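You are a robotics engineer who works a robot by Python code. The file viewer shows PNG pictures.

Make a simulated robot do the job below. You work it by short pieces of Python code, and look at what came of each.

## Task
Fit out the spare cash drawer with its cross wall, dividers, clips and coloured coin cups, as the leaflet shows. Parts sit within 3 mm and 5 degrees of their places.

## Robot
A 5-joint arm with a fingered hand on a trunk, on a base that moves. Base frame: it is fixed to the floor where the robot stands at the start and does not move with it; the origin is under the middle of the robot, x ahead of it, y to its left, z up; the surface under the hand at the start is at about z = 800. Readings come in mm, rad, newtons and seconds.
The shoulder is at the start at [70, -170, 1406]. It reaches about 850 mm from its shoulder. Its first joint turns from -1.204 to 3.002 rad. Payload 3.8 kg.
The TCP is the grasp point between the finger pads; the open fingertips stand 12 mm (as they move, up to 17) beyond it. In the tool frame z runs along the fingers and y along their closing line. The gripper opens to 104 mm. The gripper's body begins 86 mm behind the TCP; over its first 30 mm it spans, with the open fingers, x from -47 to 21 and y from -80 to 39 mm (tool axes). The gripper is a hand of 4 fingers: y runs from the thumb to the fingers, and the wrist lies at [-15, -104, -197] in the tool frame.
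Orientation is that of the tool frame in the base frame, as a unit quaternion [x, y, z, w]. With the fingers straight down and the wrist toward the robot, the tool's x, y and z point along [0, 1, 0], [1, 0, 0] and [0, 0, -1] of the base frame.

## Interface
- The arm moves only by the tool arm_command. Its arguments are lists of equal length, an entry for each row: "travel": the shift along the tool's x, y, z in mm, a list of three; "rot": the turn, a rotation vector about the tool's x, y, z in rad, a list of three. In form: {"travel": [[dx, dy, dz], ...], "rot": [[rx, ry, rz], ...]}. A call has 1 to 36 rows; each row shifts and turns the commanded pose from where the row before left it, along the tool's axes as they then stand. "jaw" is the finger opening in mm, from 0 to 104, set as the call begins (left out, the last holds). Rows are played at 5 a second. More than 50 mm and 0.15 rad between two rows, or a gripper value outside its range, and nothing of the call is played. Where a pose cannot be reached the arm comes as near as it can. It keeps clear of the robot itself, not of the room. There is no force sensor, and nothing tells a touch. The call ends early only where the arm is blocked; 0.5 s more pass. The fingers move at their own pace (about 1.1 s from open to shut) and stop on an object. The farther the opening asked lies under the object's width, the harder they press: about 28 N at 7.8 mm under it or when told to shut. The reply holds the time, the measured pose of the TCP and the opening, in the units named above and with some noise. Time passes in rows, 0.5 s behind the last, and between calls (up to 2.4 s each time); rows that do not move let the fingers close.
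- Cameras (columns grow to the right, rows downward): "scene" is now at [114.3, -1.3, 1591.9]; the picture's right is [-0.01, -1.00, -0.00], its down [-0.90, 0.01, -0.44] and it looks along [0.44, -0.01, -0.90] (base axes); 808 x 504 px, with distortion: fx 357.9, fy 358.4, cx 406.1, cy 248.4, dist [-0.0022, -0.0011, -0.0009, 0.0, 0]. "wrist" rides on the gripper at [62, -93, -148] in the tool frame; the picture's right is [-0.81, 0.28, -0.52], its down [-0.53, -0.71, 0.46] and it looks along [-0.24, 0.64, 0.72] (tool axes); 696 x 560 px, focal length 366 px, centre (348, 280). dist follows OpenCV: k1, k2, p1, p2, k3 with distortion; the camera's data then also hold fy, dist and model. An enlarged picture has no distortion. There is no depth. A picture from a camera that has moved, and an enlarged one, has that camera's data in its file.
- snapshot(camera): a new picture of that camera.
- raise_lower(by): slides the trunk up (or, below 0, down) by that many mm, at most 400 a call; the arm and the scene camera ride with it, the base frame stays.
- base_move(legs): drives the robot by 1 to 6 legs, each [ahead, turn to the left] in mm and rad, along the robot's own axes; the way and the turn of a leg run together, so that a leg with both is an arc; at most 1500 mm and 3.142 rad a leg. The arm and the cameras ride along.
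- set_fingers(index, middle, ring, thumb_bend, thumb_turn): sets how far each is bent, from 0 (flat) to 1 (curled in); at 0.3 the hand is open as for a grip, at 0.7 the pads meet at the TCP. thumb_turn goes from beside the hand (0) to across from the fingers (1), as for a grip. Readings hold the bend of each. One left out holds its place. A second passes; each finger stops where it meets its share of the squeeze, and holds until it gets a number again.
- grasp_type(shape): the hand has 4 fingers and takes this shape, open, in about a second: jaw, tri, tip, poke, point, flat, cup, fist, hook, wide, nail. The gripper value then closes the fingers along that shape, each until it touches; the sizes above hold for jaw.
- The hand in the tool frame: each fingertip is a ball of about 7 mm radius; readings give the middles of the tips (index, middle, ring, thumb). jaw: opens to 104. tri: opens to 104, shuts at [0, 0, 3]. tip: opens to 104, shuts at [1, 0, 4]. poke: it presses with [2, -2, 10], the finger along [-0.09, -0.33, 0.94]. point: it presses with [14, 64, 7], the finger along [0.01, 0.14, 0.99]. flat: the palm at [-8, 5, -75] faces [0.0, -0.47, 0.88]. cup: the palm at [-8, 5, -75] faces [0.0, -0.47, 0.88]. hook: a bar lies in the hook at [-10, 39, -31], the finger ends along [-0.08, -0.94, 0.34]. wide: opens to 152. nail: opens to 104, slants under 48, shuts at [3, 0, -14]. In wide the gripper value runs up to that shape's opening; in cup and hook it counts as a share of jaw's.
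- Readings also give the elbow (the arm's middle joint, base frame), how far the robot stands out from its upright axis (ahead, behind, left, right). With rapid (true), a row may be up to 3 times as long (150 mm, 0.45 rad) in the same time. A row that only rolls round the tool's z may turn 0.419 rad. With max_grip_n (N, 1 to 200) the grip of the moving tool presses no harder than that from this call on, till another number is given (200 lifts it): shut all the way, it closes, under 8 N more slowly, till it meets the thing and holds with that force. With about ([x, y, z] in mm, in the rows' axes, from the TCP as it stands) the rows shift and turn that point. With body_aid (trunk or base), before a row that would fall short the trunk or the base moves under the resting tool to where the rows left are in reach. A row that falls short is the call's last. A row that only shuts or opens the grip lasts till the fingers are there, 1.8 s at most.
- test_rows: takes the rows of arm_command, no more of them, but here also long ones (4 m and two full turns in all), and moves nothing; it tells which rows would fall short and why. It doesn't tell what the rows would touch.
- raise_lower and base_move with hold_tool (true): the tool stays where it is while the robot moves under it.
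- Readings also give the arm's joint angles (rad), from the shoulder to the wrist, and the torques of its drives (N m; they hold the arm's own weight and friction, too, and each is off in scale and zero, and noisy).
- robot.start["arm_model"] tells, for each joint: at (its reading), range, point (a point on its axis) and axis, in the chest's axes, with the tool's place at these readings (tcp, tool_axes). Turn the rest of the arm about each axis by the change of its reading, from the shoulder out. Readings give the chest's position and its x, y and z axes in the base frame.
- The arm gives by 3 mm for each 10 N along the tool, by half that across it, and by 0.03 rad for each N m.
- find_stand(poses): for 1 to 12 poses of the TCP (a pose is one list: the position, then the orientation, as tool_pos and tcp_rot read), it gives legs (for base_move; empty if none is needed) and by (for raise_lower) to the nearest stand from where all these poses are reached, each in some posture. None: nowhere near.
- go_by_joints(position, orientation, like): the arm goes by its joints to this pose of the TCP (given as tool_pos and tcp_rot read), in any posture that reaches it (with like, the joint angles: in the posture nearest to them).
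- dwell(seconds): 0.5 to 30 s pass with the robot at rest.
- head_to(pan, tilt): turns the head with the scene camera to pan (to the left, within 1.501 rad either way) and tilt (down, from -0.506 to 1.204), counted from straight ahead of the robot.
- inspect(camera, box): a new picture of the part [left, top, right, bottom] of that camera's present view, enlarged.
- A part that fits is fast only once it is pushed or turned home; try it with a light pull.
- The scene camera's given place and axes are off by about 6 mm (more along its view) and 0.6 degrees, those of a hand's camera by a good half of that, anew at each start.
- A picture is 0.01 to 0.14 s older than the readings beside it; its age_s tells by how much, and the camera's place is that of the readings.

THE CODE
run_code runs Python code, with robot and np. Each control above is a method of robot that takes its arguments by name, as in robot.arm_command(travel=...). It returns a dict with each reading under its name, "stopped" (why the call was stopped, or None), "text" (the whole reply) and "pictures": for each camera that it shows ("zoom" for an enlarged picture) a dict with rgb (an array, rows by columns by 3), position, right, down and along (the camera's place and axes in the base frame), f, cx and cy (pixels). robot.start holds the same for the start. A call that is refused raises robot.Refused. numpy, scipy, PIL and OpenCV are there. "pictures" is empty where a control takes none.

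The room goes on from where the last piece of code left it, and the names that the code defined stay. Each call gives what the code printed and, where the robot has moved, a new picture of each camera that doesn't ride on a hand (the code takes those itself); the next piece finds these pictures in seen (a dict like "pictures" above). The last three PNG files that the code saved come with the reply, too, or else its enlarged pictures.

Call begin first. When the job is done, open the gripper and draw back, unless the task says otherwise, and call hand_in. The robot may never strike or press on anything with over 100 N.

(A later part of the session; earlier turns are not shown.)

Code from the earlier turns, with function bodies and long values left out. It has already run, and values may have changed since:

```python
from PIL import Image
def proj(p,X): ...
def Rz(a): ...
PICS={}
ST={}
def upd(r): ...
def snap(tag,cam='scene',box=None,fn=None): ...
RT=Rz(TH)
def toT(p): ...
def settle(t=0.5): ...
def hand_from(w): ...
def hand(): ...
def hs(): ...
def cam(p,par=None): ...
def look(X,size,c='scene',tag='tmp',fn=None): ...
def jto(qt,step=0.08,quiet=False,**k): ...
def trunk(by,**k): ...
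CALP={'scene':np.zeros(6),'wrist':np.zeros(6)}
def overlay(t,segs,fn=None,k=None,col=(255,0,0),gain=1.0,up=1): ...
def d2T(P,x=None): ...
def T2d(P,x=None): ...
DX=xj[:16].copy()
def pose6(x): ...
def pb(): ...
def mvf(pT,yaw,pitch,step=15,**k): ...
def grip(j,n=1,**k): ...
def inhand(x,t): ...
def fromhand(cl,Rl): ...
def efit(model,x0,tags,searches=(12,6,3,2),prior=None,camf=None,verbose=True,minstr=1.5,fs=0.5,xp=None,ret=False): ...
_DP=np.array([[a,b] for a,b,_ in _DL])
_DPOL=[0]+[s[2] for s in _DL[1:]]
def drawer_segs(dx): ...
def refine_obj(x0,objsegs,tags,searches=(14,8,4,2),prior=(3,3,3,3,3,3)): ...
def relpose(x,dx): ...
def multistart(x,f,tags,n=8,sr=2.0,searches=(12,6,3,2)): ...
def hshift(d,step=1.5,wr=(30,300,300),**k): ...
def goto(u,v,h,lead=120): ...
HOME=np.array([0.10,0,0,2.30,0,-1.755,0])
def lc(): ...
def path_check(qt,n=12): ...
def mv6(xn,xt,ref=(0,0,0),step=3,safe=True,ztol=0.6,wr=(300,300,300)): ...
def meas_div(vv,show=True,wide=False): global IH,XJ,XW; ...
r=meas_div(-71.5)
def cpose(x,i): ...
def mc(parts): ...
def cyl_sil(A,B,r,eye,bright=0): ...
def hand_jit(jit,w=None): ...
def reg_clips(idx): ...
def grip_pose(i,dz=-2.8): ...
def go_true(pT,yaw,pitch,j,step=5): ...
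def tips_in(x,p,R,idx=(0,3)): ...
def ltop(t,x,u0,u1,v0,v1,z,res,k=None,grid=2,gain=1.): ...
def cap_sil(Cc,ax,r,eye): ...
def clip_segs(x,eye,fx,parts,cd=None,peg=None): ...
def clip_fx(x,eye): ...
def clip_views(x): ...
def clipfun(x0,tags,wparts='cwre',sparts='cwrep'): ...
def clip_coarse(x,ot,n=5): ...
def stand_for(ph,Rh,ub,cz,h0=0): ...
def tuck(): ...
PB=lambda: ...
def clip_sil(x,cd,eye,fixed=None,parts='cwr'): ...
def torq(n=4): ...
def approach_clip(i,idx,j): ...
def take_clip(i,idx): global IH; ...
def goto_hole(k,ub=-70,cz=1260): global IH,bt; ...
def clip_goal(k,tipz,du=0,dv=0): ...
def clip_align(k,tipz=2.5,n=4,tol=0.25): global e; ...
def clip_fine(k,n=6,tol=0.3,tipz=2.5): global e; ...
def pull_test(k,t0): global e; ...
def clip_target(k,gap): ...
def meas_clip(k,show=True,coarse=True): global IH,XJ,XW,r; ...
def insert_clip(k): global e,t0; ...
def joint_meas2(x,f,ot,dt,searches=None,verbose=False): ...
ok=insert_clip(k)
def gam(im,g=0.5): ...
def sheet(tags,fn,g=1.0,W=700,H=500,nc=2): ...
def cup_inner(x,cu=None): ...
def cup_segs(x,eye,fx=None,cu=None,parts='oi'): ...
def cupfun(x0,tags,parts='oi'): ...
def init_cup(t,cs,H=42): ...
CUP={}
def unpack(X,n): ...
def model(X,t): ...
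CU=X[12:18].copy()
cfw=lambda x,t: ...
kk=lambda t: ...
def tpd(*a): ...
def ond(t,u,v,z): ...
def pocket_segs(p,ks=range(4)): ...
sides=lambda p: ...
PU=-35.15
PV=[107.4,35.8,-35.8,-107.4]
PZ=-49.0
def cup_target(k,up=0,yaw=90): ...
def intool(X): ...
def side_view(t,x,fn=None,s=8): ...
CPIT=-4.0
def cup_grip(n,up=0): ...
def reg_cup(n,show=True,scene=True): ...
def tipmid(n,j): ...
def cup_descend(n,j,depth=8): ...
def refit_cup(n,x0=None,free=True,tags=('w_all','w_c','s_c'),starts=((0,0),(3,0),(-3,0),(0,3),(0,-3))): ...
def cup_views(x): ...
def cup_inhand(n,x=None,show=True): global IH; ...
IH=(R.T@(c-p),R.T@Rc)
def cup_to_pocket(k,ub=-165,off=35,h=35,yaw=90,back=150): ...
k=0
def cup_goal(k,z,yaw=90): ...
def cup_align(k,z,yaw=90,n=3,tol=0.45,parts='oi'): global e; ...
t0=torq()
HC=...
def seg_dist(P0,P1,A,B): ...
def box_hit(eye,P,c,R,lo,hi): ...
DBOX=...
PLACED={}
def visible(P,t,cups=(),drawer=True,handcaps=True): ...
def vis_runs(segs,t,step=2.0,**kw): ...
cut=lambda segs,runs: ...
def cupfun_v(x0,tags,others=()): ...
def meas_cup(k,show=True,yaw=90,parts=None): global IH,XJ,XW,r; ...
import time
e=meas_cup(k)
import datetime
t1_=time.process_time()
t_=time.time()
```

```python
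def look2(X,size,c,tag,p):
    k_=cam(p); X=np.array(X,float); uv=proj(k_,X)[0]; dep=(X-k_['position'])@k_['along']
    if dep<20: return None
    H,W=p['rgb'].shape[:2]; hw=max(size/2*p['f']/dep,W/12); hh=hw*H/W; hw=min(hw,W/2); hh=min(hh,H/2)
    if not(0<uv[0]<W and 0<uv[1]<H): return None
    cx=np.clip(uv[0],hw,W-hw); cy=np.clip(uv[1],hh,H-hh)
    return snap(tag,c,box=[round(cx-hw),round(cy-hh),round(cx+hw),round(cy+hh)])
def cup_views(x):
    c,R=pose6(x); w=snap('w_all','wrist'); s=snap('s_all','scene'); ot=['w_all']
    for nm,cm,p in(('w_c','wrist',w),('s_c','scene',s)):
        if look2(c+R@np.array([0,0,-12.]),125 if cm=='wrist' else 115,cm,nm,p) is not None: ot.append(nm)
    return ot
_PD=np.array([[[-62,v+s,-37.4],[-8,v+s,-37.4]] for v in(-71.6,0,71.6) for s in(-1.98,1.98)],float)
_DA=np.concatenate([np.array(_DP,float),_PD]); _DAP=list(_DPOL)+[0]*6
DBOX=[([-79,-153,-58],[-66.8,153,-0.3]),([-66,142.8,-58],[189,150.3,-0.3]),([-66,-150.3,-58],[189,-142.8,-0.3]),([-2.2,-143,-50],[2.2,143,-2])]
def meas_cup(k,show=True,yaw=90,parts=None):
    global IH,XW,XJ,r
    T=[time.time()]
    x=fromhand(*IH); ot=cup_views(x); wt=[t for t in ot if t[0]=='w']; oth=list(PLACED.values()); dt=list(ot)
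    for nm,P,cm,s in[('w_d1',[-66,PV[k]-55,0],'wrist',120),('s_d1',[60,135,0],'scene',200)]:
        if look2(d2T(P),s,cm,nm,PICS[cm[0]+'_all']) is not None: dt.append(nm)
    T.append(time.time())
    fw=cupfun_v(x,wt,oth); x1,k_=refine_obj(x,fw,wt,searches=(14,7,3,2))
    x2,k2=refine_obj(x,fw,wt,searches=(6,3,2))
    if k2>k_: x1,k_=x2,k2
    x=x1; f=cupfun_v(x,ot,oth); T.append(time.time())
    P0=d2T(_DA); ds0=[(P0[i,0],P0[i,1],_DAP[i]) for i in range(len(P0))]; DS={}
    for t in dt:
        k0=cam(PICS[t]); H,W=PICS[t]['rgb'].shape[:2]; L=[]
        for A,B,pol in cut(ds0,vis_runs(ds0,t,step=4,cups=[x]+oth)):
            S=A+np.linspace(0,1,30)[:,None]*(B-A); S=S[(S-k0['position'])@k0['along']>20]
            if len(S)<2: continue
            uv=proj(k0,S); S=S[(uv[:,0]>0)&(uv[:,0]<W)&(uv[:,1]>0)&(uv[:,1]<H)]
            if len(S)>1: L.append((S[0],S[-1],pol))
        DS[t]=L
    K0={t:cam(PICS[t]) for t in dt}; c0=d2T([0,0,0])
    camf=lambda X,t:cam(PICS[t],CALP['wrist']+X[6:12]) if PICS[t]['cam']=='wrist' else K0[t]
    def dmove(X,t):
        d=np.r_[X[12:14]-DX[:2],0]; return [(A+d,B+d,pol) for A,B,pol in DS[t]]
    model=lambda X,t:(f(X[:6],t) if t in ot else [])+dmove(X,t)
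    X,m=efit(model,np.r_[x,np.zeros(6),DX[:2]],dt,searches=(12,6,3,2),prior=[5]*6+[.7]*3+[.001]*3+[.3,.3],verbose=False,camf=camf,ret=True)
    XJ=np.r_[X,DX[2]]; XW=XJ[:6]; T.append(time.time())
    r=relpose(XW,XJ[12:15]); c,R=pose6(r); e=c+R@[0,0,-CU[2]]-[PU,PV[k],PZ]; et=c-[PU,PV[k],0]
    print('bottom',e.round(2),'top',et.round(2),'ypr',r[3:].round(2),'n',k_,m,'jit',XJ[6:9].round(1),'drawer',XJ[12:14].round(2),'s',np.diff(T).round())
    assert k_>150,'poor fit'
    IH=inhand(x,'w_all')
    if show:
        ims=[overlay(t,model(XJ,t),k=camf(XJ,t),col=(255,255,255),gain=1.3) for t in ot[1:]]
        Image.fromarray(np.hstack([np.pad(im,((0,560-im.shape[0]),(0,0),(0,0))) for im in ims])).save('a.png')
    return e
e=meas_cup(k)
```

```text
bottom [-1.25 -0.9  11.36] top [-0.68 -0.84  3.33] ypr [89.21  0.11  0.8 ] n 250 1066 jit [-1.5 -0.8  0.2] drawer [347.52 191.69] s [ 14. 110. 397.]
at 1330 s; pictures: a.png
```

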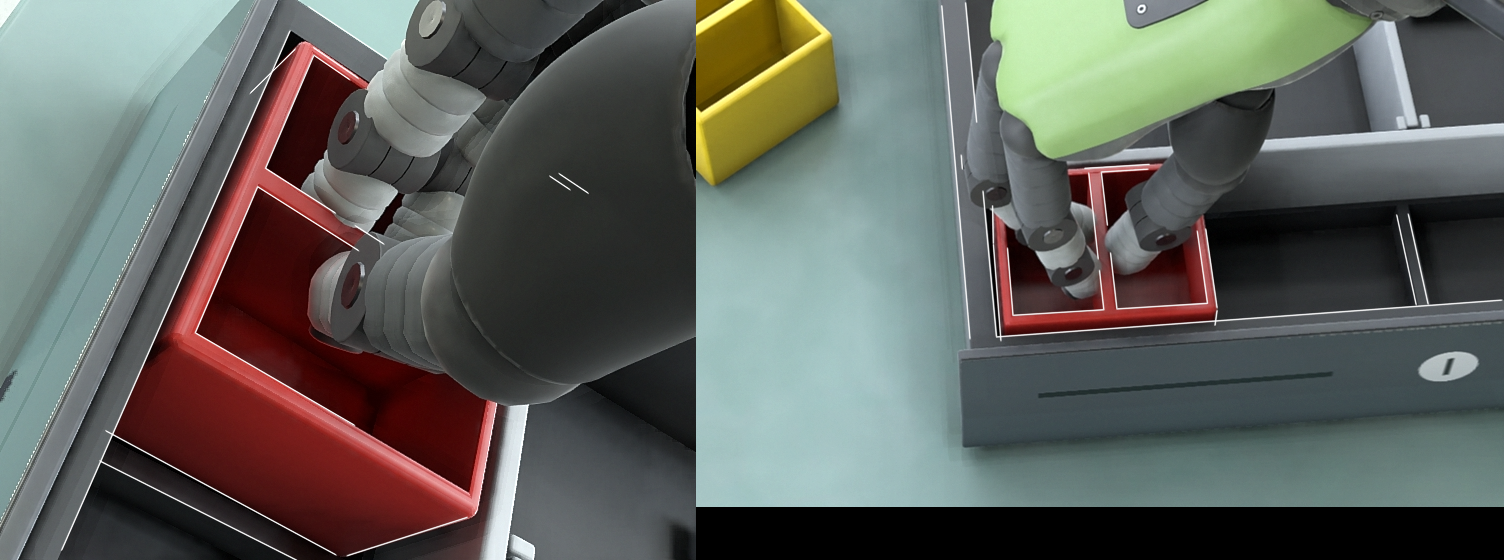

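```python
import cProfile,pstats,io,os
print(os.cpu_count(), os.getloadavg())
x=fromhand(*IH); wt=['w_all','w_c']; fw=cupfun_v(x,wt,[])
pr=cProfile.Profile(); t_=time.time(); c_=time.process_time(); pr.enable()
x2,k2=refine_obj(x,fw,wt,searches=(3,))
pr.disable(); print(time.time()-t_,time.process_time()-c_); s_=io.StringIO(); pstats.Stats(pr,stream=s_).sort_stats('tottime').print_stats(10); print(s_.getvalue()[:2500])
```

```text
2 (0.01220703125, 0.0283203125, 0.05615234375)
0.20267605781555176 0.2007831249998162
         40213 function calls (40204 primitive calls) in 0.202 seconds

   Ordered by: internal time
   List reduced from 215 to 10 due to restriction <10>

   ncalls  tottime  percall  cumtime  percall filename:lineno(function)
      130    0.025    0.000    0.037    0.000 code45:1(box_sil)
        2    0.022    0.011    0.022    0.011 {GaussianBlur}
      130    0.012    0.000    0.012    0.000 code185:34(<lambda>)
      260    0.012    0.000    0.017    0.000 code29:1(pose6)
       22    0.011    0.000    0.034    0.002 code26:5(edge_obs)
     2080    0.009    0.000    0.012    0.000 code165:5(<lambda>)
       64    0.008    0.000    0.116    0.002 code46:10(raw)
     3896    0.008    0.000    0.008    0.000 {built-in method numpy.array}
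      123    0.007    0.000    0.007    0.000 {method 'astype' of 'numpy.ndarray' objects}
      198    0.007    0.000    0.007    0.000 {built-in method scipy.ndimage._nd_image.geometric_transform}
at 1330 s; pictures: none, as the robot has not moved
```

```python
def hand_pic(t='w_all'):
    p,R=hand_from(PICS[t]); return toT(p),RT.T@R
def visible(P,t,cups=(),drawer=True,handcaps=True):
    eye=cam(PICS[t])['position']; ok=np.ones(len(P),bool); p,R=hand_pic()
    if handcaps:
        for A,B,r_ in HC: ok&=seg_dist(eye,P,p+R@np.array(A,float),p+R@np.array(B,float))>r_
        if PICS[t]['cam']=='scene':
            cp=p+R@np.array([62,-93,-148.]); ok&=seg_dist(eye,P,cp,p+R@np.array([0,-90,-175.]))>16
    if drawer:
        c=d2T([0,0,0]); Rd=Rz(np.radians(DX[2]))
        for lo,hi in DBOX: ok&=~box_hit(eye,P,c,Rd,lo,hi)
    for xc in cups:
        c,Rc=pose6(xc); ok&=~box_hit(eye,P,c,Rc,[-CU[0]/2-1,-CU[1]/2-1,-CU[2]-1],[CU[0]/2+1,CU[1]/2+1,1])
    return ok
HC[10]=((0,-30,-42),(-3,-42,-85),22)
trunk(4); e=meas_cup(k)
print(cup_align(k,15,n=2,tol=0.6))
```

```text
bottom [-1.66 -0.78 15.27] top [-0.5  -0.74  7.23] ypr [89.37  0.07  1.62] n 219 1035 jit [ 0.6 -0.6  0.6] drawer [347.62 191.77] s [13.  2.  4.]
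 mv6 trunk 0.1 resid [0. 0.] [-0.  0.  0.] marg 0.25
bottom [ 0.08  0.23 14.26] top [0.03 0.22 6.23] ypr [90.97 -0.   -0.07] n 217 1060 jit [ 0.8 -0.  -0.6] drawer [347.66 191.77] s [12.  1.  4.]
 mv6 trunk 1.4 resid [0. 0.] [-0.  0.  0.] marg 0.25
bottom [ 1.02  0.86 15.54] top [0.81 0.8  7.52] ypr [90.   -0.08 -0.3 ] n 226 991 jit [ 0.1  1.1 -0. ] drawer [347.53 191.73] s [12.  2.  5.]
False
at 1334 s; pictures: scene, a.png
```

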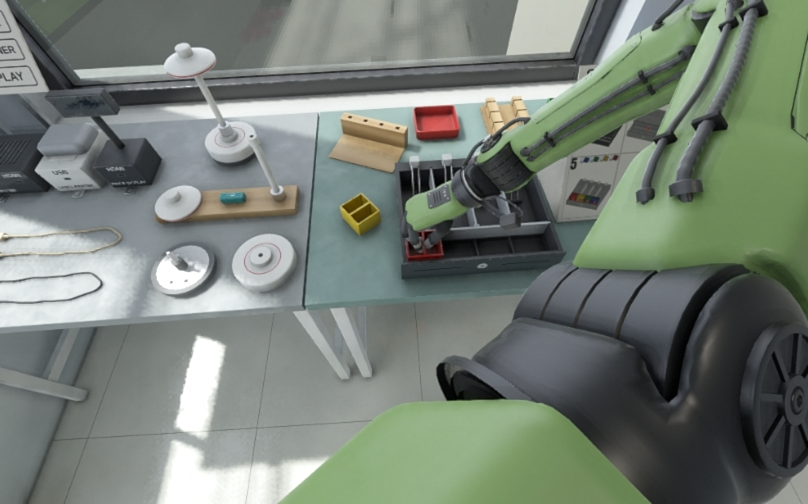

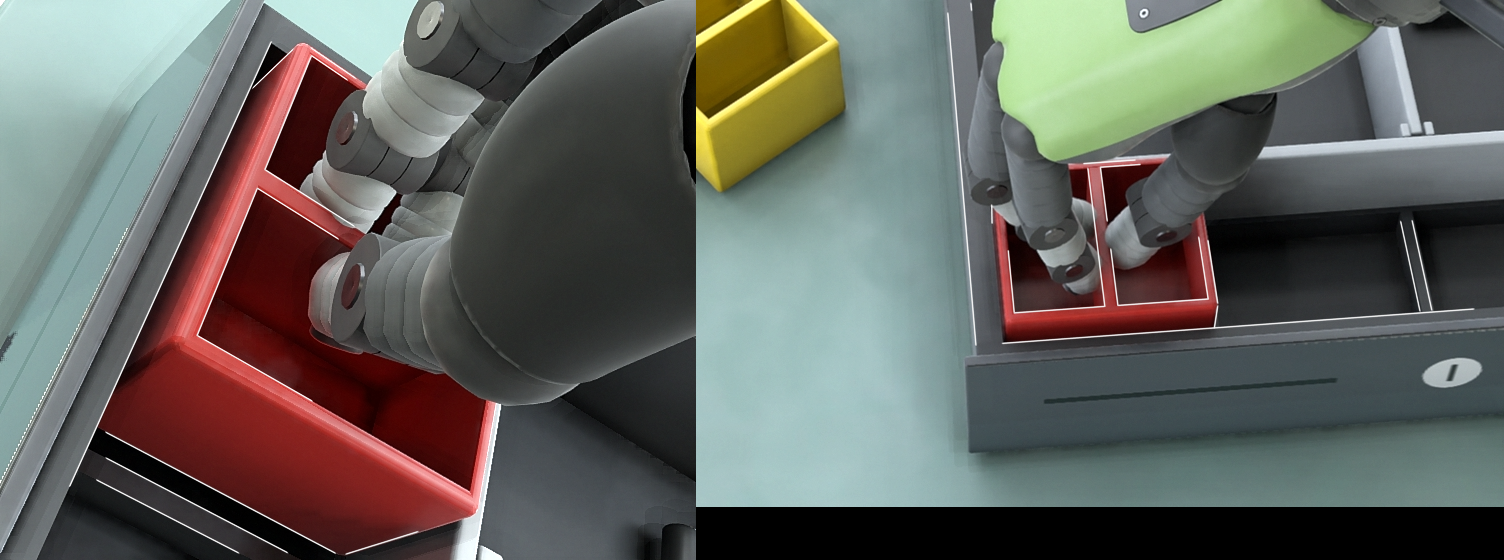

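```python
def cup_nudge(k,yaw=90,n=3,tol=0.7):
    global e
    for i in range(n):
        if max(abs(e[0]),abs(e[1]))<tol: return True
        xt=XW.copy(); xt[:2]-=0.7*e[:2]
        mv6(XW,xt,ref=[0,0,-CU[2]],step=2,ztol=1.5); e=meas_cup(k,yaw=yaw)
    return max(abs(e[0]),abs(e[1]))<tol
def cup_down(k,zs=(8,2.5),yaw=90):
    global e,t0
    t0=torq(3)
    for z in zs:
        trunk(z-e[2]); d=torq(2)-t0; print(d); e=meas_cup(k,yaw=yaw)
        if e[2]>z+1.7 or np.abs(d).max()>0.8: print('STUCK'); return False
    return True
print(cup_nudge(k)); print(cup_down(k))
```

```text
mv6 trunk 0.9 resid [0. 0.] [-0.  0.  0.] marg 0.25
bottom [ 0.13 -0.12 14.01] top [-0.02 -0.2   5.98] ypr [89.99 -0.12 -0.21] n 228 1067 jit [ 0.1 -0.3 -1.1] drawer [347.59 191.69] s [11.  2.  5.]
True
[-0.41 -0.02  0.02  0.16  0.03]
bottom [-0.71  0.13  8.5 ] top [-0.66 -0.84  0.47] ypr [90.08 -1.35  0.07] n 208 1084 jit [-0.   0.3  0.1] drawer [347.51 191.69] s [12.  2.  4.]
[-0.17 -0.04  0.25  0.09  0.02]
bottom [-2.7  -0.94  1.31] top [-0.54 -1.05 -6.77] ypr [89.57 -0.13  3.02] n 182 1013 jit [-0.3 -0.3 -0.5] drawer [347.54 191.67] s [11.  2.  5.]
True
at 1341 s; pictures: scene, a.png
```

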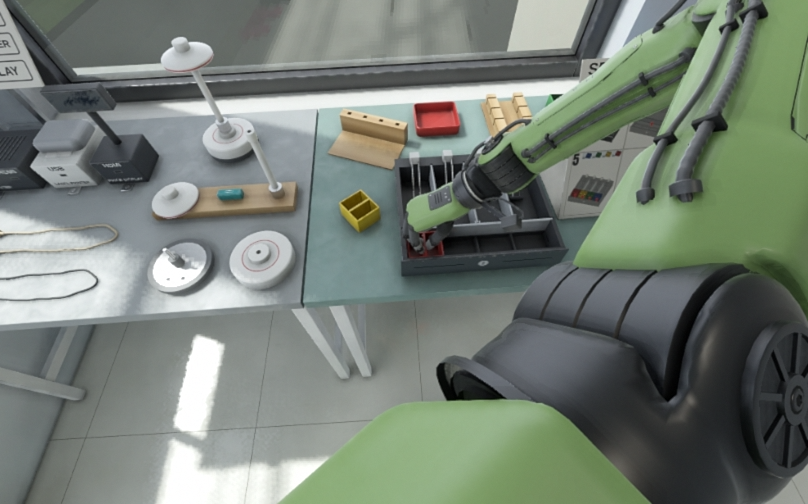

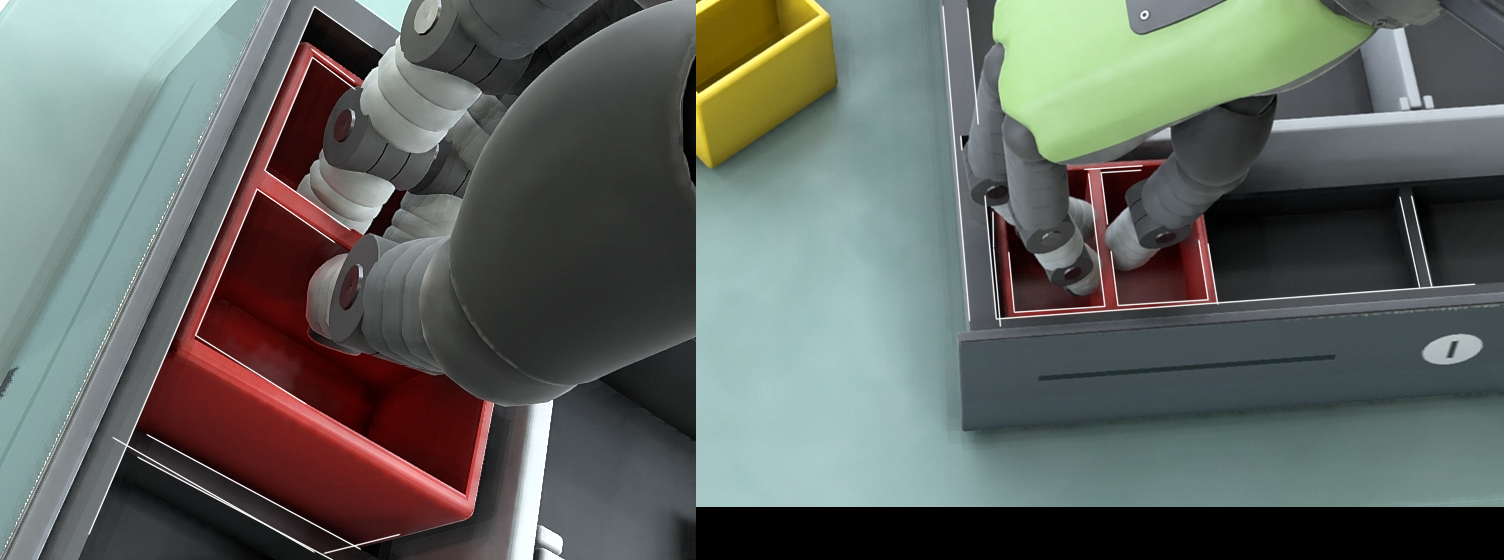

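```python
DBOX+= [([-65,v-1.9,-50],[-5.3,v+1.9,-37.6]) for v in(-71.6,0,71.6)]+[([-66.8,-143,-50],[-65.2,143,-37.6]),([-5.2,-143,-50],[-2,143,-37.6])]
def cup_seat(k,steps=(2,1.5,1.5,1.5)):
    for s in steps:
        trunk(-s); d=torq(3)-t0; print(s,d,T2d(hand()[0]).round(1))
        if np.abs(d[:3]).max()>0.75: return True
    return False
print(cup_seat(k)); e=meas_cup(k)
```

```text
2 [-0.11 -0.14 -0.12 -0.08  0.01] [-34.9 106.8 -10. ]
1.5 [-0.91 -0.22 -0.36 -0.42 -0.08] [-35.2 107.2 -10.4]
True
bottom [-0.23  0.33  0.26] top [-0.32  0.1  -7.77] ypr [89.99 -0.33 -0.13] n 164 915 jit [-0.2 -0.8 -0.4] drawer [347.64 191.66] s [11.  1.  4.]
at 1347 s; pictures: scene, a.png
```

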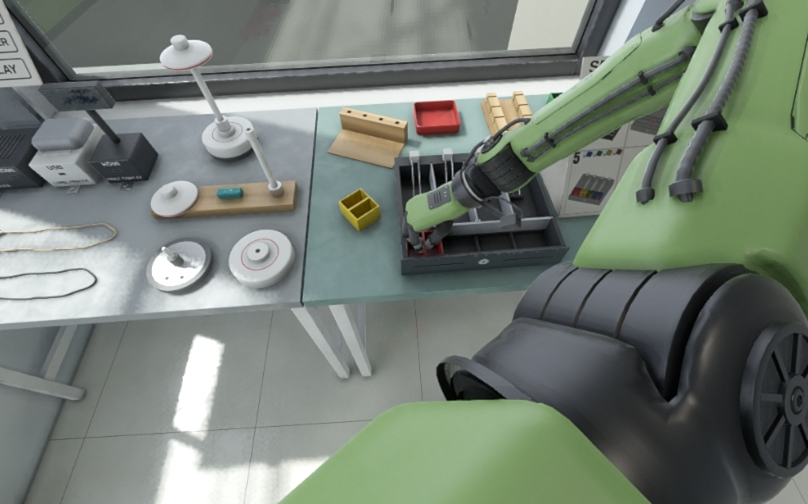

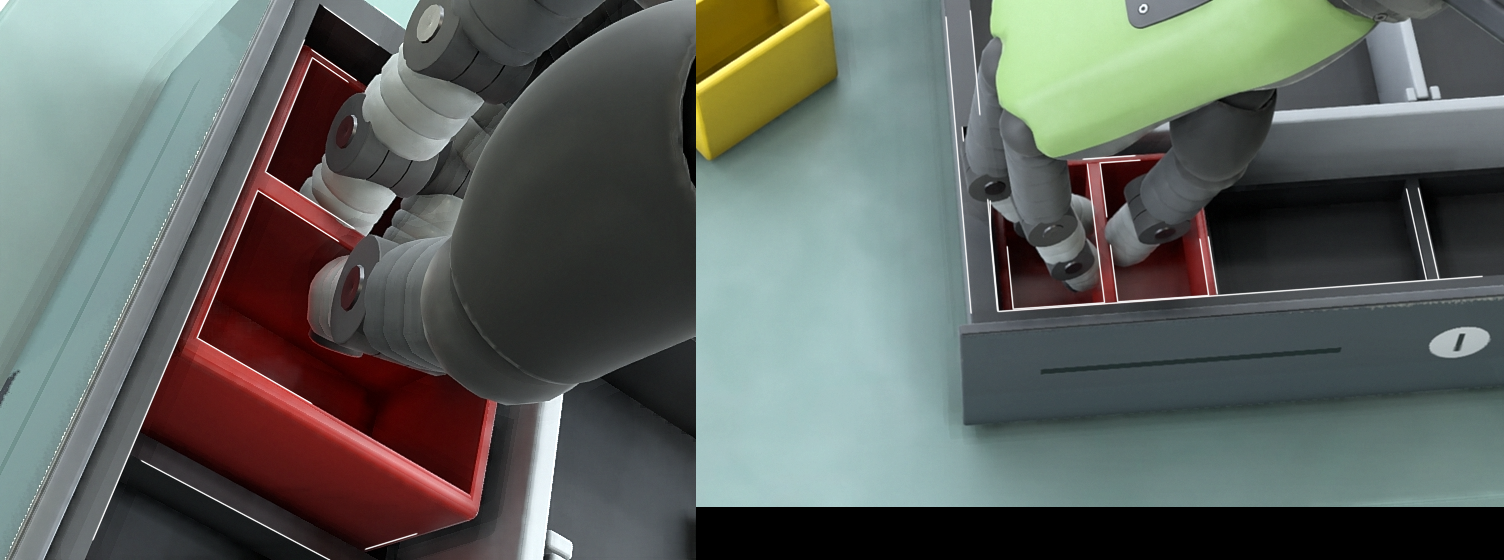

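```python
trunk(-2); print(torq(3)-t0,T2d(hand()[0]).round(1))
trunk(-1.5); print(torq(3)-t0,T2d(hand()[0]).round(1)); e=meas_cup(k,show=False)
trunk(7.5); print(torq(3)-t0,T2d(hand()[0]).round(1)); e=meas_cup(k)
```

```text
[-3.38 -0.72  0.04 -0.44 -0.06] [-36.9 106.7 -11.6]
[-3.46 -0.73 -0.53 -0.61 -0.11] [-34.2 107.8 -12.2]
bottom [-0.1   0.1  -0.06] top [-0.28  0.2  -8.09] ypr [89.88  0.14 -0.25] n 157 978 jit [-1.1 -0.9 -0.2] drawer [347.66 191.75] s [12.  2.  5.]
[-0.33 -0.27  0.3   0.1   0.05] [-35.5 106.1  -8.2]
bottom [-0.01 -0.2   3.24] top [ 0.25 -0.02 -4.79] ypr [91.25  0.25  0.37] n 151 966 jit [ 0.5 -1.  -0.7] drawer [347.56 191.67] s [13.  1.  4.]
at 1355 s; pictures: scene, a.png
```

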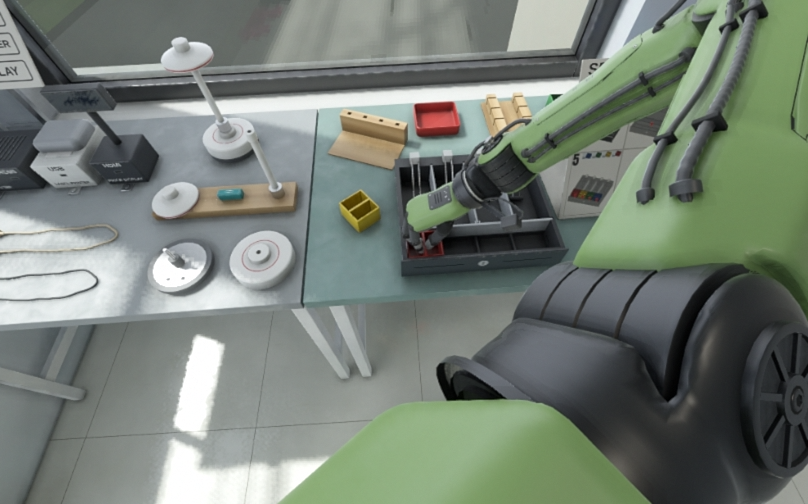

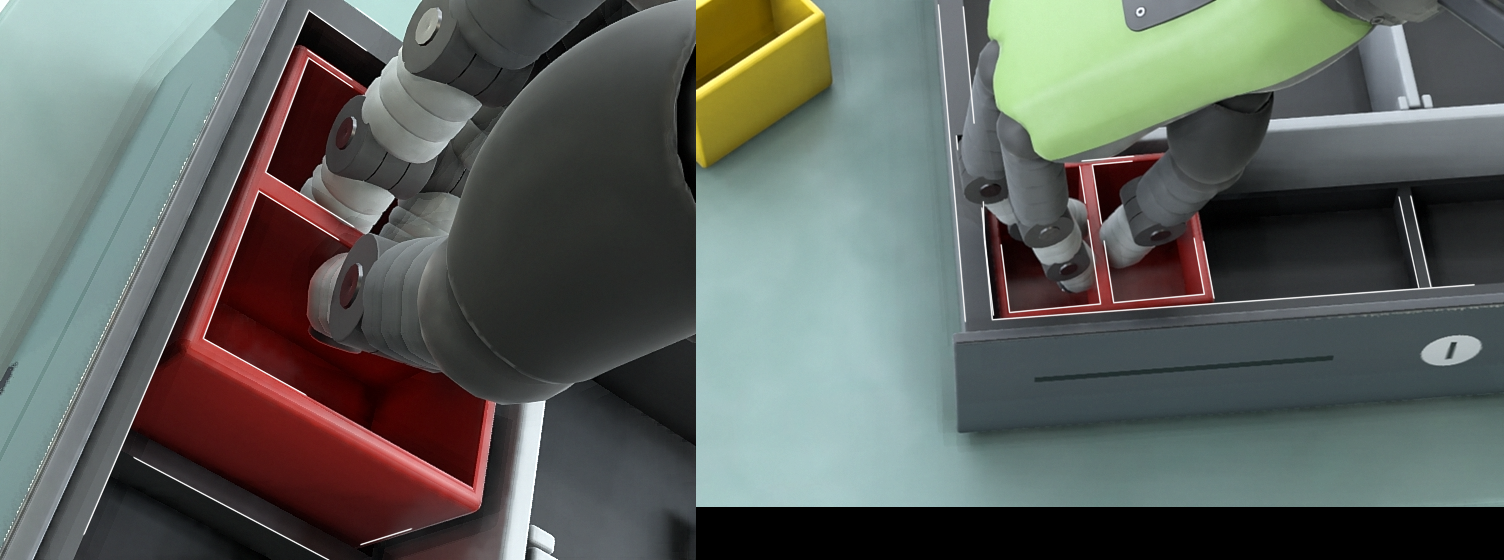

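```python
trunk(-3.6); print(torq(2)-t0)
def cup_release(k,name,yaw=90):
    grip(8,n=3); trunk(4); trunk(30)
    return check_cup(k,name,yaw)
def check_cup(k,name,yaw=90):
    x=cup_target(k,0,yaw); ot=cup_views(x); oth=[v for kk_,v in PLACED.items() if kk_!=name]
    f=cupfun_v(x,ot,oth); K0={t:cam(PICS[t]) for t in ot}
    camf=lambda X,t:cam(PICS[t],CALP['wrist']+X[6:12]) if PICS[t]['cam']=='wrist' else K0[t]
    P0=d2T(_DA); ds0=[(P0[i,0],P0[i,1],_DAP[i]) for i in range(len(P0))]; DS={t:cut(ds0,vis_runs(ds0,t,step=4,cups=[x]+oth)) for t in ot}
    model=lambda X,t:f(X[:6],t)+DS[t]
    X,m=efit(model,np.r_[x,np.zeros(6)],ot,searches=(12,6,3,2),prior=[3]*6+[.7]*3+[.001]*3,verbose=False,camf=camf,ret=True)
    r=relpose(X[:6],DX[:3]); print(name,'top centre off',(r[:3]-[PU,PV[k],PZ+CU[2]]).round(2),'ypr',r[3:].round(2),m)
    ims=[overlay(t,model(X,t),k=camf(X,t),col=(255,255,255),gain=1.3) for t in ot[1:]]
    Image.fromarray(np.hstack([np.pad(im,((0,560-im.shape[0]),(0,0),(0,0))) for im in ims])).save('a.png')
    PLACED[name]=X[:6]
cup_release(0,'red')
```

```text
[-0.35 -0.24  0.17  0.06  0.03]
open 6.0 [0.65, 0.67, 0.99, 0.68, 1.0] [[9.1, 12.1, 5.4], [-7.9, 10.9, 4.4], [-24.9, -5.9, -60.8], [0.2, -12.4, 3.4]]
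red top centre off [-0.23 -0.17  0.51] ypr [90.73  0.04 -0.36] 621
at 1362 s; pictures: scene, a.png
```

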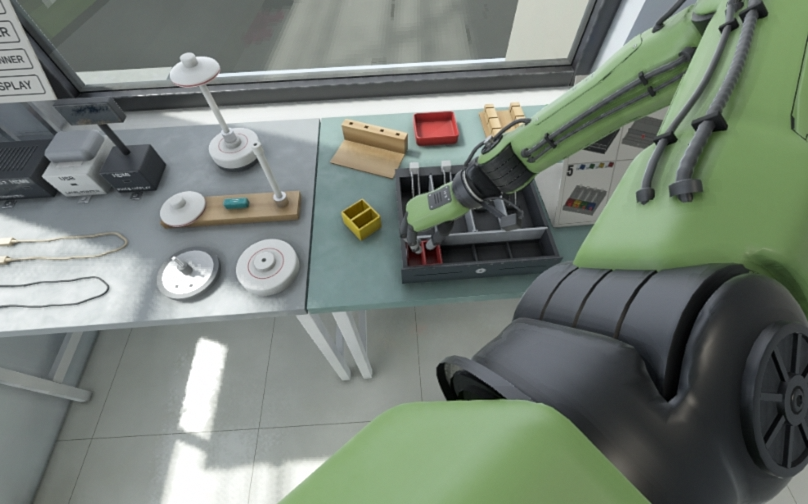

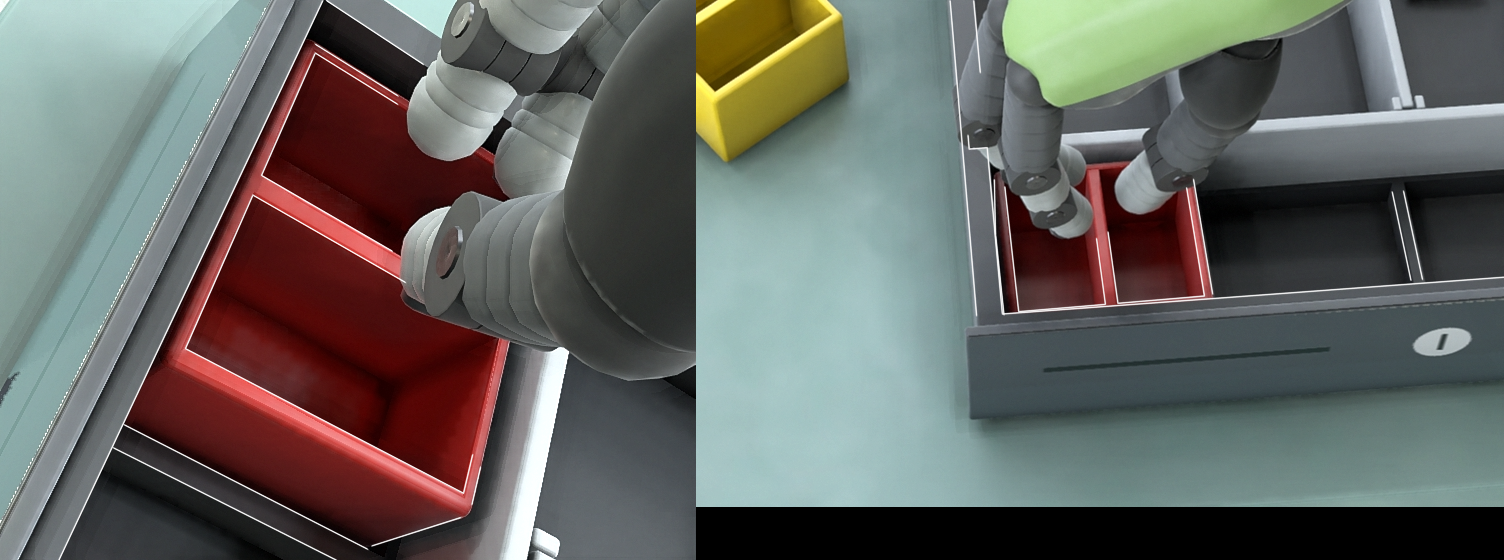

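```python
def go_cup(n,ub,czp=1250,back=150,pan=-0.25):
    trunk(1420-ST['chest position'][2])
    P,l=path_check(HOME.copy()); assert P[:,2].min()>960 and l>25
    jto(HOME.copy())
    ph,Rh=cup_grip(n); q,bt,e_=stand_for(ph,Rh,ub,czp,h0=CUP[n][3])
    upd(robot.base_move(legs=[[-float(back),0.0]])); settle()
    goto(bt[0],bt[1],np.degrees(bt[2])); upd(robot.head_to(pan=pan,tilt=1.0)); settle()
    mvf(ph+[0,0,ST['chest position'][2]-czp],CUP[n][3],CPIT)
    trunk(czp+40-ST['chest position'][2]); hs(); lc()
    return reg_cup(n)
n='yel'; j=go_cup(n,-130)
```

```text
path: tcp min [ 291.  281. 1038.] max [ 416.  467. 1076.] leaflet gap 249
hand T [ 292.9  466.9 1077.8] ypr [34.8   0.06  0.08] open 5.3 q [ 0.105  0.002  2.295 -1.758  0.003] base [-167.   334.7] 34.99 chest z 1419.7
base [-129.   210.4] 35.65
 resid [ 0. -0. -0.] [0.02 0.   0.  ]
hand T [ 429.7  423.4 1007.9] ypr [35.81 -3.92  0.13] open 5.3 q [ 0.274 -0.005  1.744 -1.304 -0.002] base [-128.9  210.6] 35.66 chest z 1421.8
hand T [428.  425.7 876.1] ypr [35.89 -3.93  0.22] open 5.3 q [ 0.276 -0.005  1.742 -1.304 -0.003] base [-129.3  211. ] 35.66 chest z 1288.0
leaflet gaps [291. 299. 328. 347. 362. 356.]
n 500 jit [0.65 0.16 0.89] tips [array([11.9,  9.2, 30.4]), array([13. , -7.5, 32.5]), array([-11.6,   3.3,  31.2])] [35.8 -3.8  0.2]
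at 1397 s; pictures: scene, a.png
```

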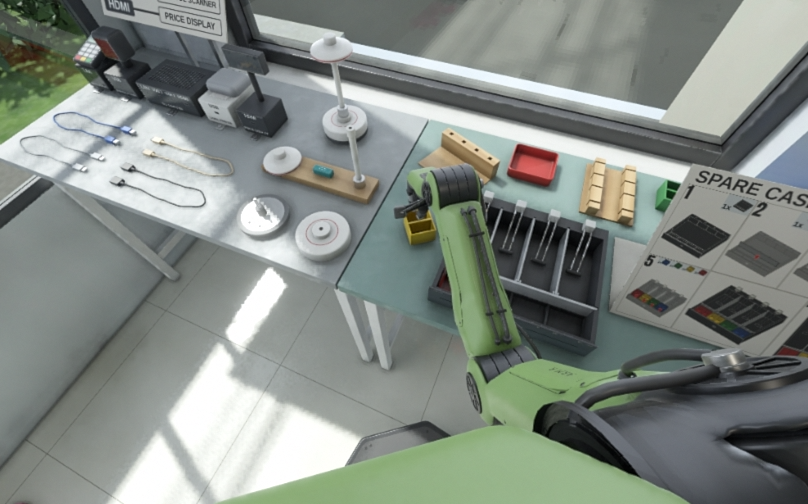

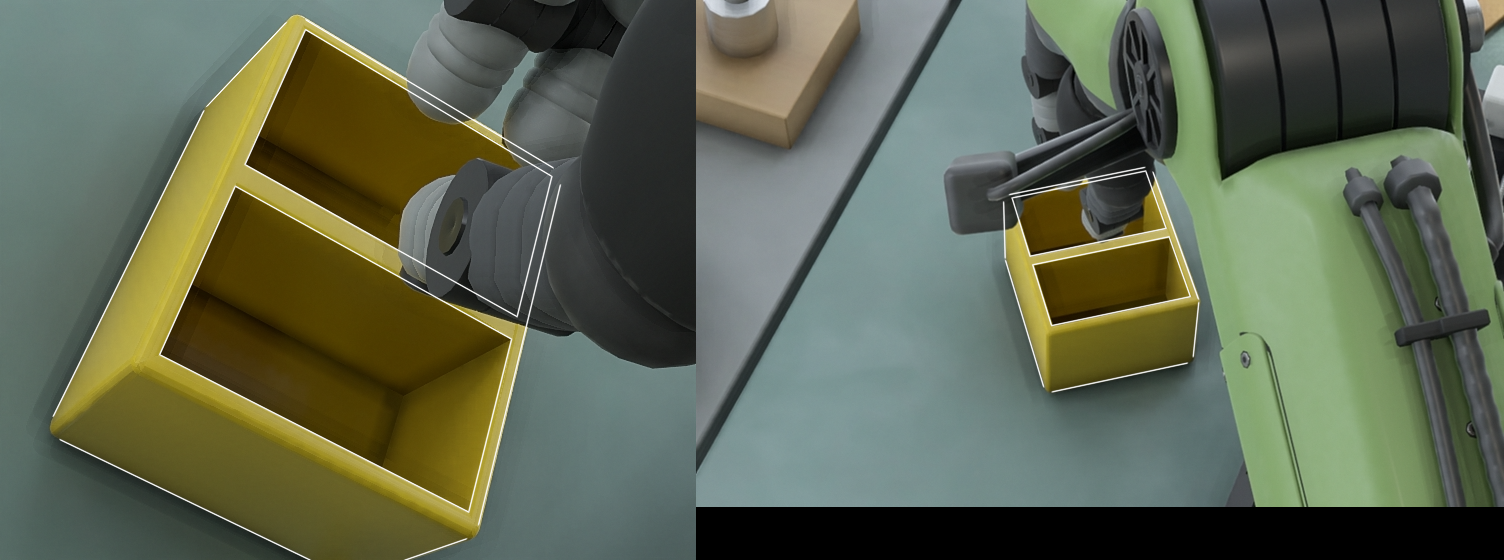

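```python
def cup_descend(n,j,depth=5.0,mx=-0.8):
    m=tipmid(n,j)-[mx,0,0]
    if np.abs(m[:2]).max()>0.6:
        d=Rz(np.radians(CUP[n][3]))@np.r_[-m[:2],0]; hshift(d+[0,0,-2],2); j=reg_cup(n,False); m=tipmid(n,j)-[mx,0,0]
    trunk(-(m[2]-10)); j=reg_cup(n,False); m=tipmid(n,j)-[mx,0,0]; print('mid',m)
    if abs(m[0])>0.9 or abs(m[1])>1.5:
        d=Rz(np.radians(CUP[n][3]))@np.r_[-0.8*m[:2],0]; hshift(d+[0,0,-1],2); j=reg_cup(n,False); m=tipmid(n,j)-[mx,0,0]; print('mid',m)
    assert np.abs(m[0])<1.5 and np.abs(m[1])<3
    trunk(-(m[2]+depth)); j=reg_cup(n); print('mid',tipmid(n,j)); return j
j=cup_descend(n,j)
```

```text
n 474 jit [ 0.02 -0.36  0.19] tips [array([10.7,  6.9, 28. ]), array([11.8, -9.8, 30.2]), array([-12.8,   1.1,  28.9])] [35.7 -3.7  0.1]
n 446 jit [-0.03 -1.12  0.65] tips [array([10.4,  6.9,  9.3]), array([11.4, -9.8, 11.5]), array([-13.1,   1.1,  10.1])] [35.7 -3.8  0.1]
mid [-0.3   -0.175 10.25 ]
n 436 jit [0.07 0.29 1.24] tips [array([ 9.9,  6.9, -5.8]), array([11. , -9.8, -3.6]), array([-13.6,   1.1,  -4.9])] [35.6 -3.8  0.1]
mid [-1.575 -0.175 -4.8  ]
at 1402 s; pictures: scene, a.png
```

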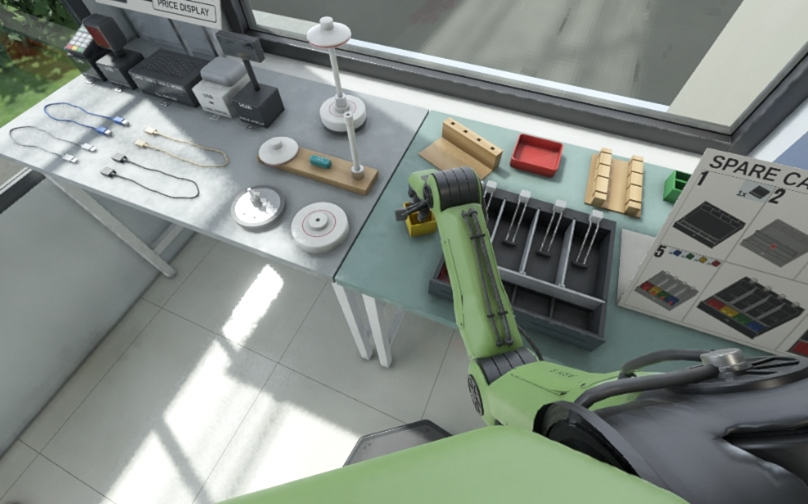

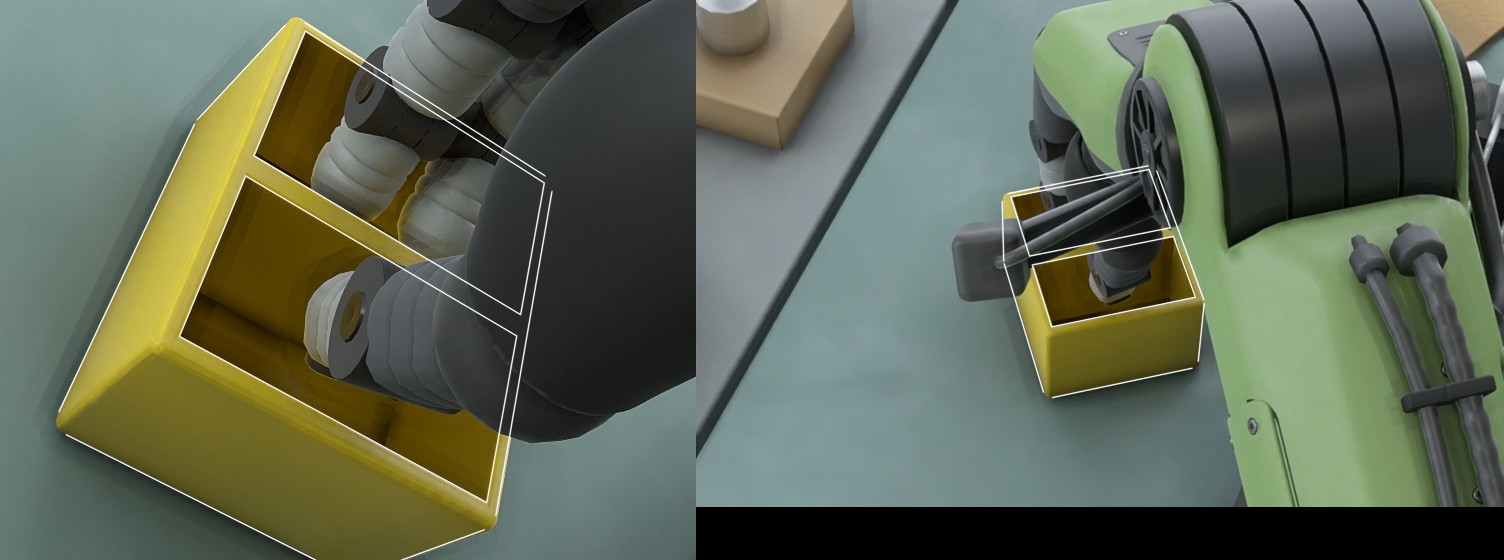

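```python
def cup_take(n):
    global IH
    grip(0,n=3,max_grip_n=6); grip(0,max_grip_n=10)
    p,R=hand(); c,Rc=pose6(CUP[n]); IH=(R.T@(c-p),R.T@Rc)
    trunk(15); return cup_inhand(n)
trunk(-0.7)
x=cup_take(n)
```

```text
open 0.0 [0.67, 0.7, 1.0, 0.7, 1.0] [[9.5, 5.5, 4.8], [-8.1, 7.5, 4.8], [-24.8, -5.7, -65.0], [0.2, -8.1, 2.9]]
open 0.0 [0.69, 0.7, 1.0, 0.7, 1.0] [[10.1, 6.8, 4.8], [-8.4, 7.9, 3.5], [-25.3, -4.1, -66.8], [0.0, -6.7, 2.9]]
n 403 cup [428.  423.1 857.4  41.2  -0.3  -0.1] change [-1.2 -0.6  1.2  5.5 -0.4 -0.2]
 tips [array([ 7.1,  8.3, -7.3]), array([  6.4, -10.3,  -6. ]), array([-7.4, -0.5, -6.3])] 0.0
at 1407 s; pictures: scene, a.png
```

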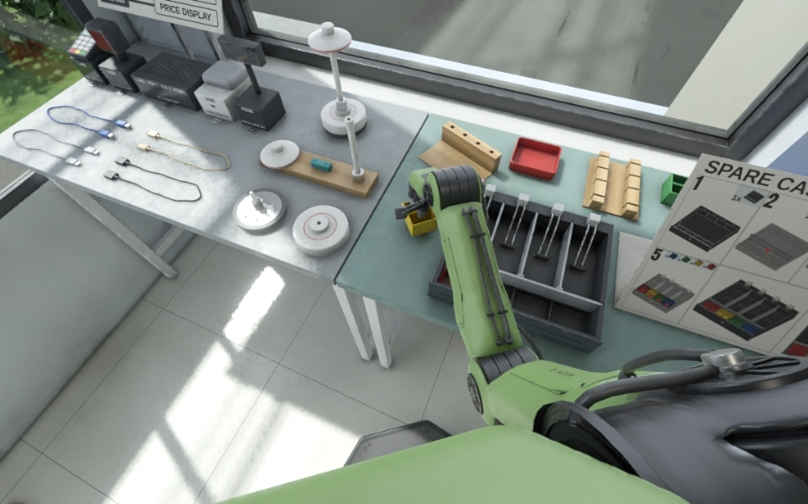

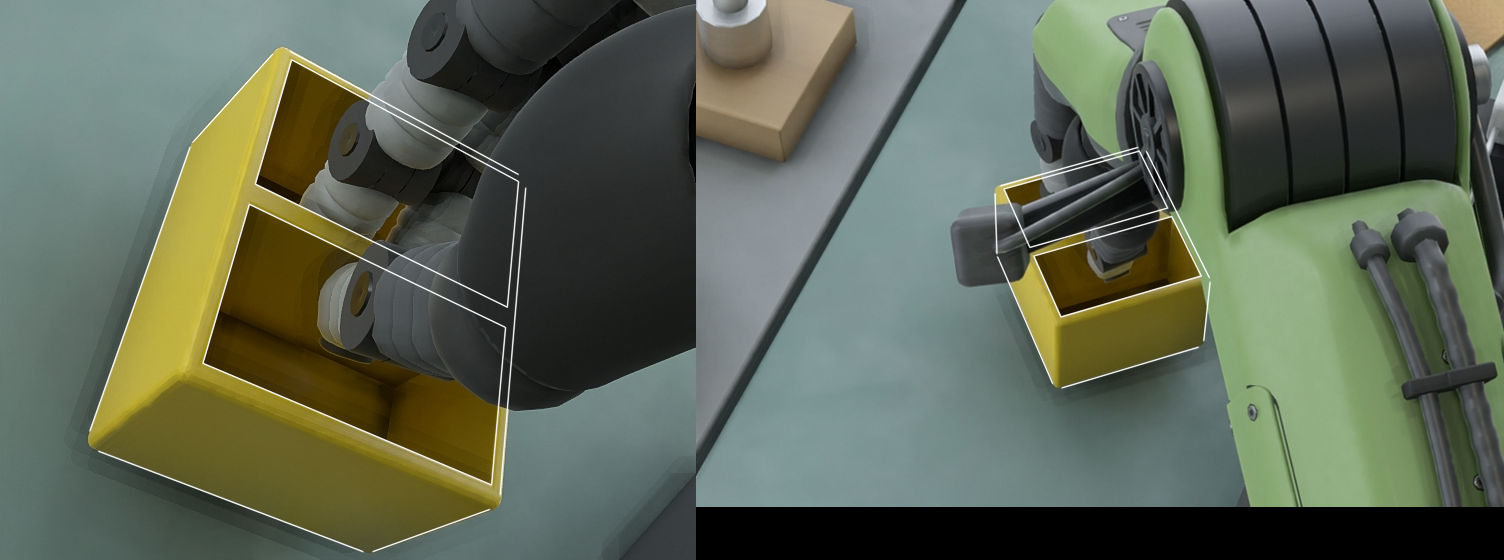

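```python
k=1
czq=cup_to_pocket(1)
x=fromhand(*IH); trunk(915-x[2]); e=meas_cup(k); lc()
```

```text
base [-166.2  261.6] 34.96
n 409 cup [ 396.   465.8 1030.2   39.1    1.1   -0.2] change [ 0.9 -0.1  0.1 -1.3  1.5  0.1]
 tips [array([ 5.7,  7.7, -6.7]), array([  6.1, -10.1,  -6.2]), array([-7.9,  0. , -6.6])] 0.0
1228 [-0.891  1.834  2.008  0.13   1.144] 0.2610163518567552 [85.628 -4.942  0.195] [281. 147. 149. 172. 191. 179.]
path: tcp min [313. 176. 999.] max [ 484.  465. 1076.] leaflet gap 132
hand T [ 313.5  226.6 1061.1] ypr [85.73 -4.85  0.18] open 0.0 q [-0.892  1.834  2.007  0.131  1.143] base [-166.1  261.6] 34.97 chest z 1440.8
hand T [ 313.5  226.5 1061.2] ypr [85.72 -4.87  0.16] open 0.0 q [-0.892  1.834  2.007  0.131  1.143] base [-166.6  261.8] 34.97 chest z 1441.2
n 410 cup [ 313.1  227.4 1064.1   90.5   -1.1   -0.1] change [ 0.1 -0.5 -0.2  0.6 -1.2 -0.1]
 tips [array([ 5.3,  7.9, -6.2]), array([ 5.9, -9.6, -6.1]), array([-7.3,  0.7, -6.4])] 0.0
bottom [ 0.38 -0.14 64.3 ] top [-0.06 -0.28 56.27] ypr [89.52 -0.19 -0.61] n 304 1345 jit [-0.7 -0.7 -1.2] drawer [347.52 191.58] s [12.  1.  2.]
leaflet gaps [321. 176. 177. 194. 204. 204.]
at 1438 s; pictures: scene, a.png
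```

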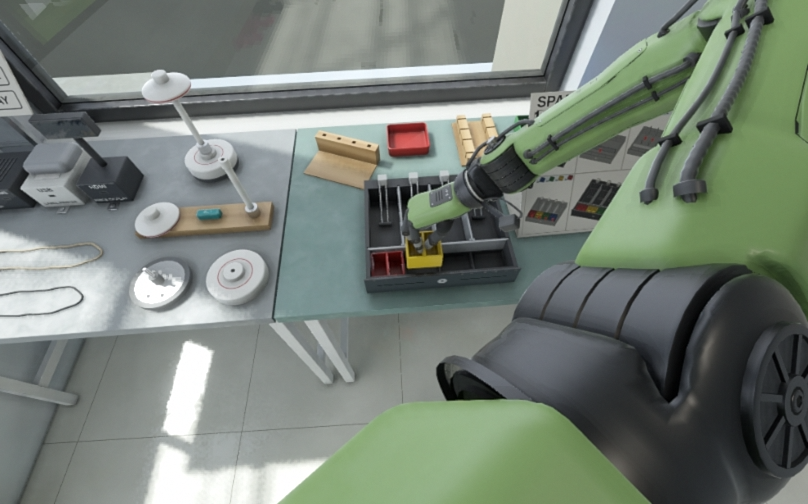

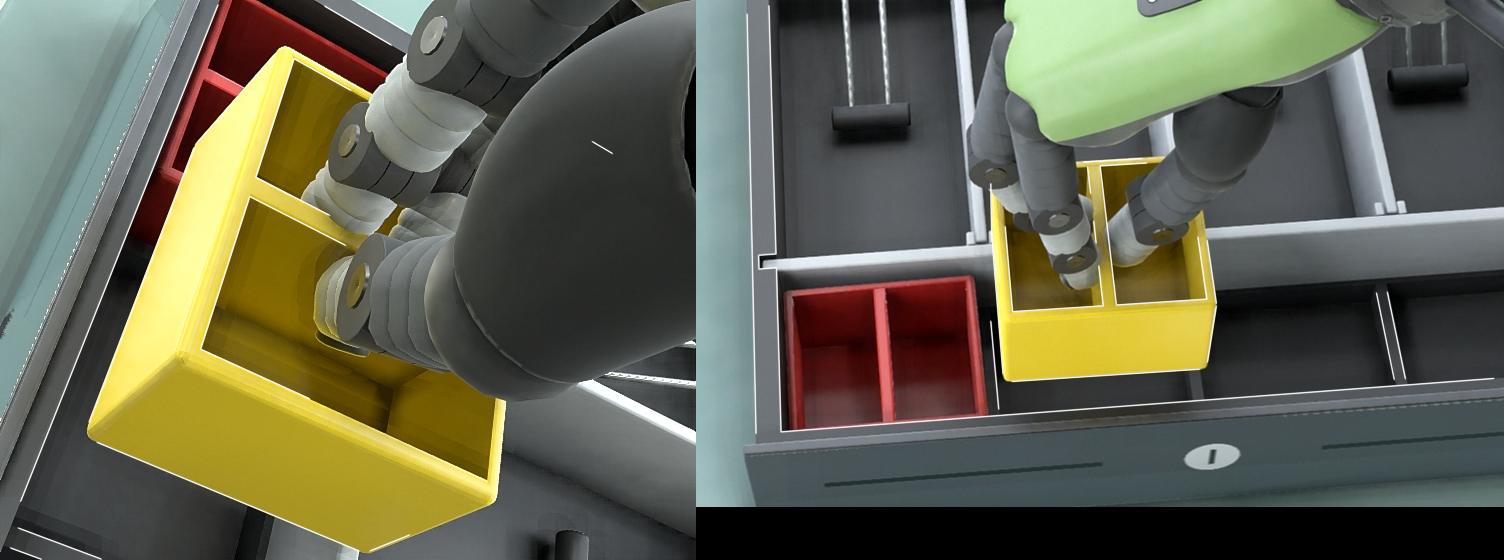

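```python
def cup_insert(k,yaw=90):
    global e,t0
    t0=torq(3); trunk(16-e[2]); d=torq(2)-t0; print(d); e=meas_cup(k,yaw=yaw)
    if np.abs(d).max()>0.8: print('LOAD'); return False
    dy=(r[3]-yaw+180)%360-180
    if abs(dy)>1.1 or max(abs(r[4]),abs(r[5]))>1.8: cup_align(k,16,yaw=yaw,n=1,tol=0.3)
    if not cup_nudge(k,yaw=yaw): print('not aligned'); return False
    if not cup_down(k,zs=(8,),yaw=yaw): return False
    trunk(-(e[2]-1.5)); print(torq(2)-t0)
    ok=cup_seat(k); e=meas_cup(k,yaw=yaw); return ok and e[2]<1.5
ok=cup_insert(1); print(ok)
```

```text
[ 0.14 -0.04 -0.11 -0.01 -0.02]
bottom [ 1.02  0.44 15.49] top [0.22 0.12 7.46] ypr [90.57 -0.44 -1.13] n 215 1199 jit [ 0.1 -0.1 -0.1] drawer [347.64 191.64] s [12.  2.  3.]
 mv6 trunk 0.6 resid [0. 0.] [-0.  0.  0.] marg 0.26
bottom [-0.25  0.3  15.1 ] top [-0.67  0.16  7.08] ypr [89.9  -0.2  -0.59] n 213 1179 jit [ 0.1 -0.5 -0. ] drawer [347.63 191.69] s [12.  1.  3.]
[ 0.13  0.2   0.04 -0.02 -0.02]
bottom [ 0.57 -0.3   8.47] top [-0.26 -0.75  0.44] ypr [90.58 -0.61 -1.17] n 175 1054 jit [ 1.1 -0.3 -0.3] drawer [347.76 191.67] s [12.  2.  4.]
[ 0.18  0.26  0.22  0.02 -0.04]
2 [-0.72  0.14 -0.31 -0.2  -0.06] [-35.   35.3 -10.9]
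1.5 [-3.04 -0.2   0.28 -0.12 -0.06] [-34.4  35.4 -11.2]
bottom [ 0.11  0.34 -0.11] top [-0.14  0.19 -8.13] ypr [90.74 -0.21 -0.36] n 150 1076 jit [-0.2  0.5 -0.3] drawer [347.6  191.64] s [13.  1.  5.]
Traceback (most recent call last):
  File "code198", line 11, in <module>
    ok=cup_insert(1); print(ok)
  File "code198", line 10, in cup_insert
    ok=cup_seat(k); e=meas_cup(k,yaw=yaw); return ok and e[2]<1.5
                      ~~~~~~~~^^^^^^^^^^^
  File "code187", line 45, in meas_cup
    assert k_>150,'poor fit'
           ^^^^^^
AssertionError: poor fit
at 1454 s; pictures: scene, a.png
```

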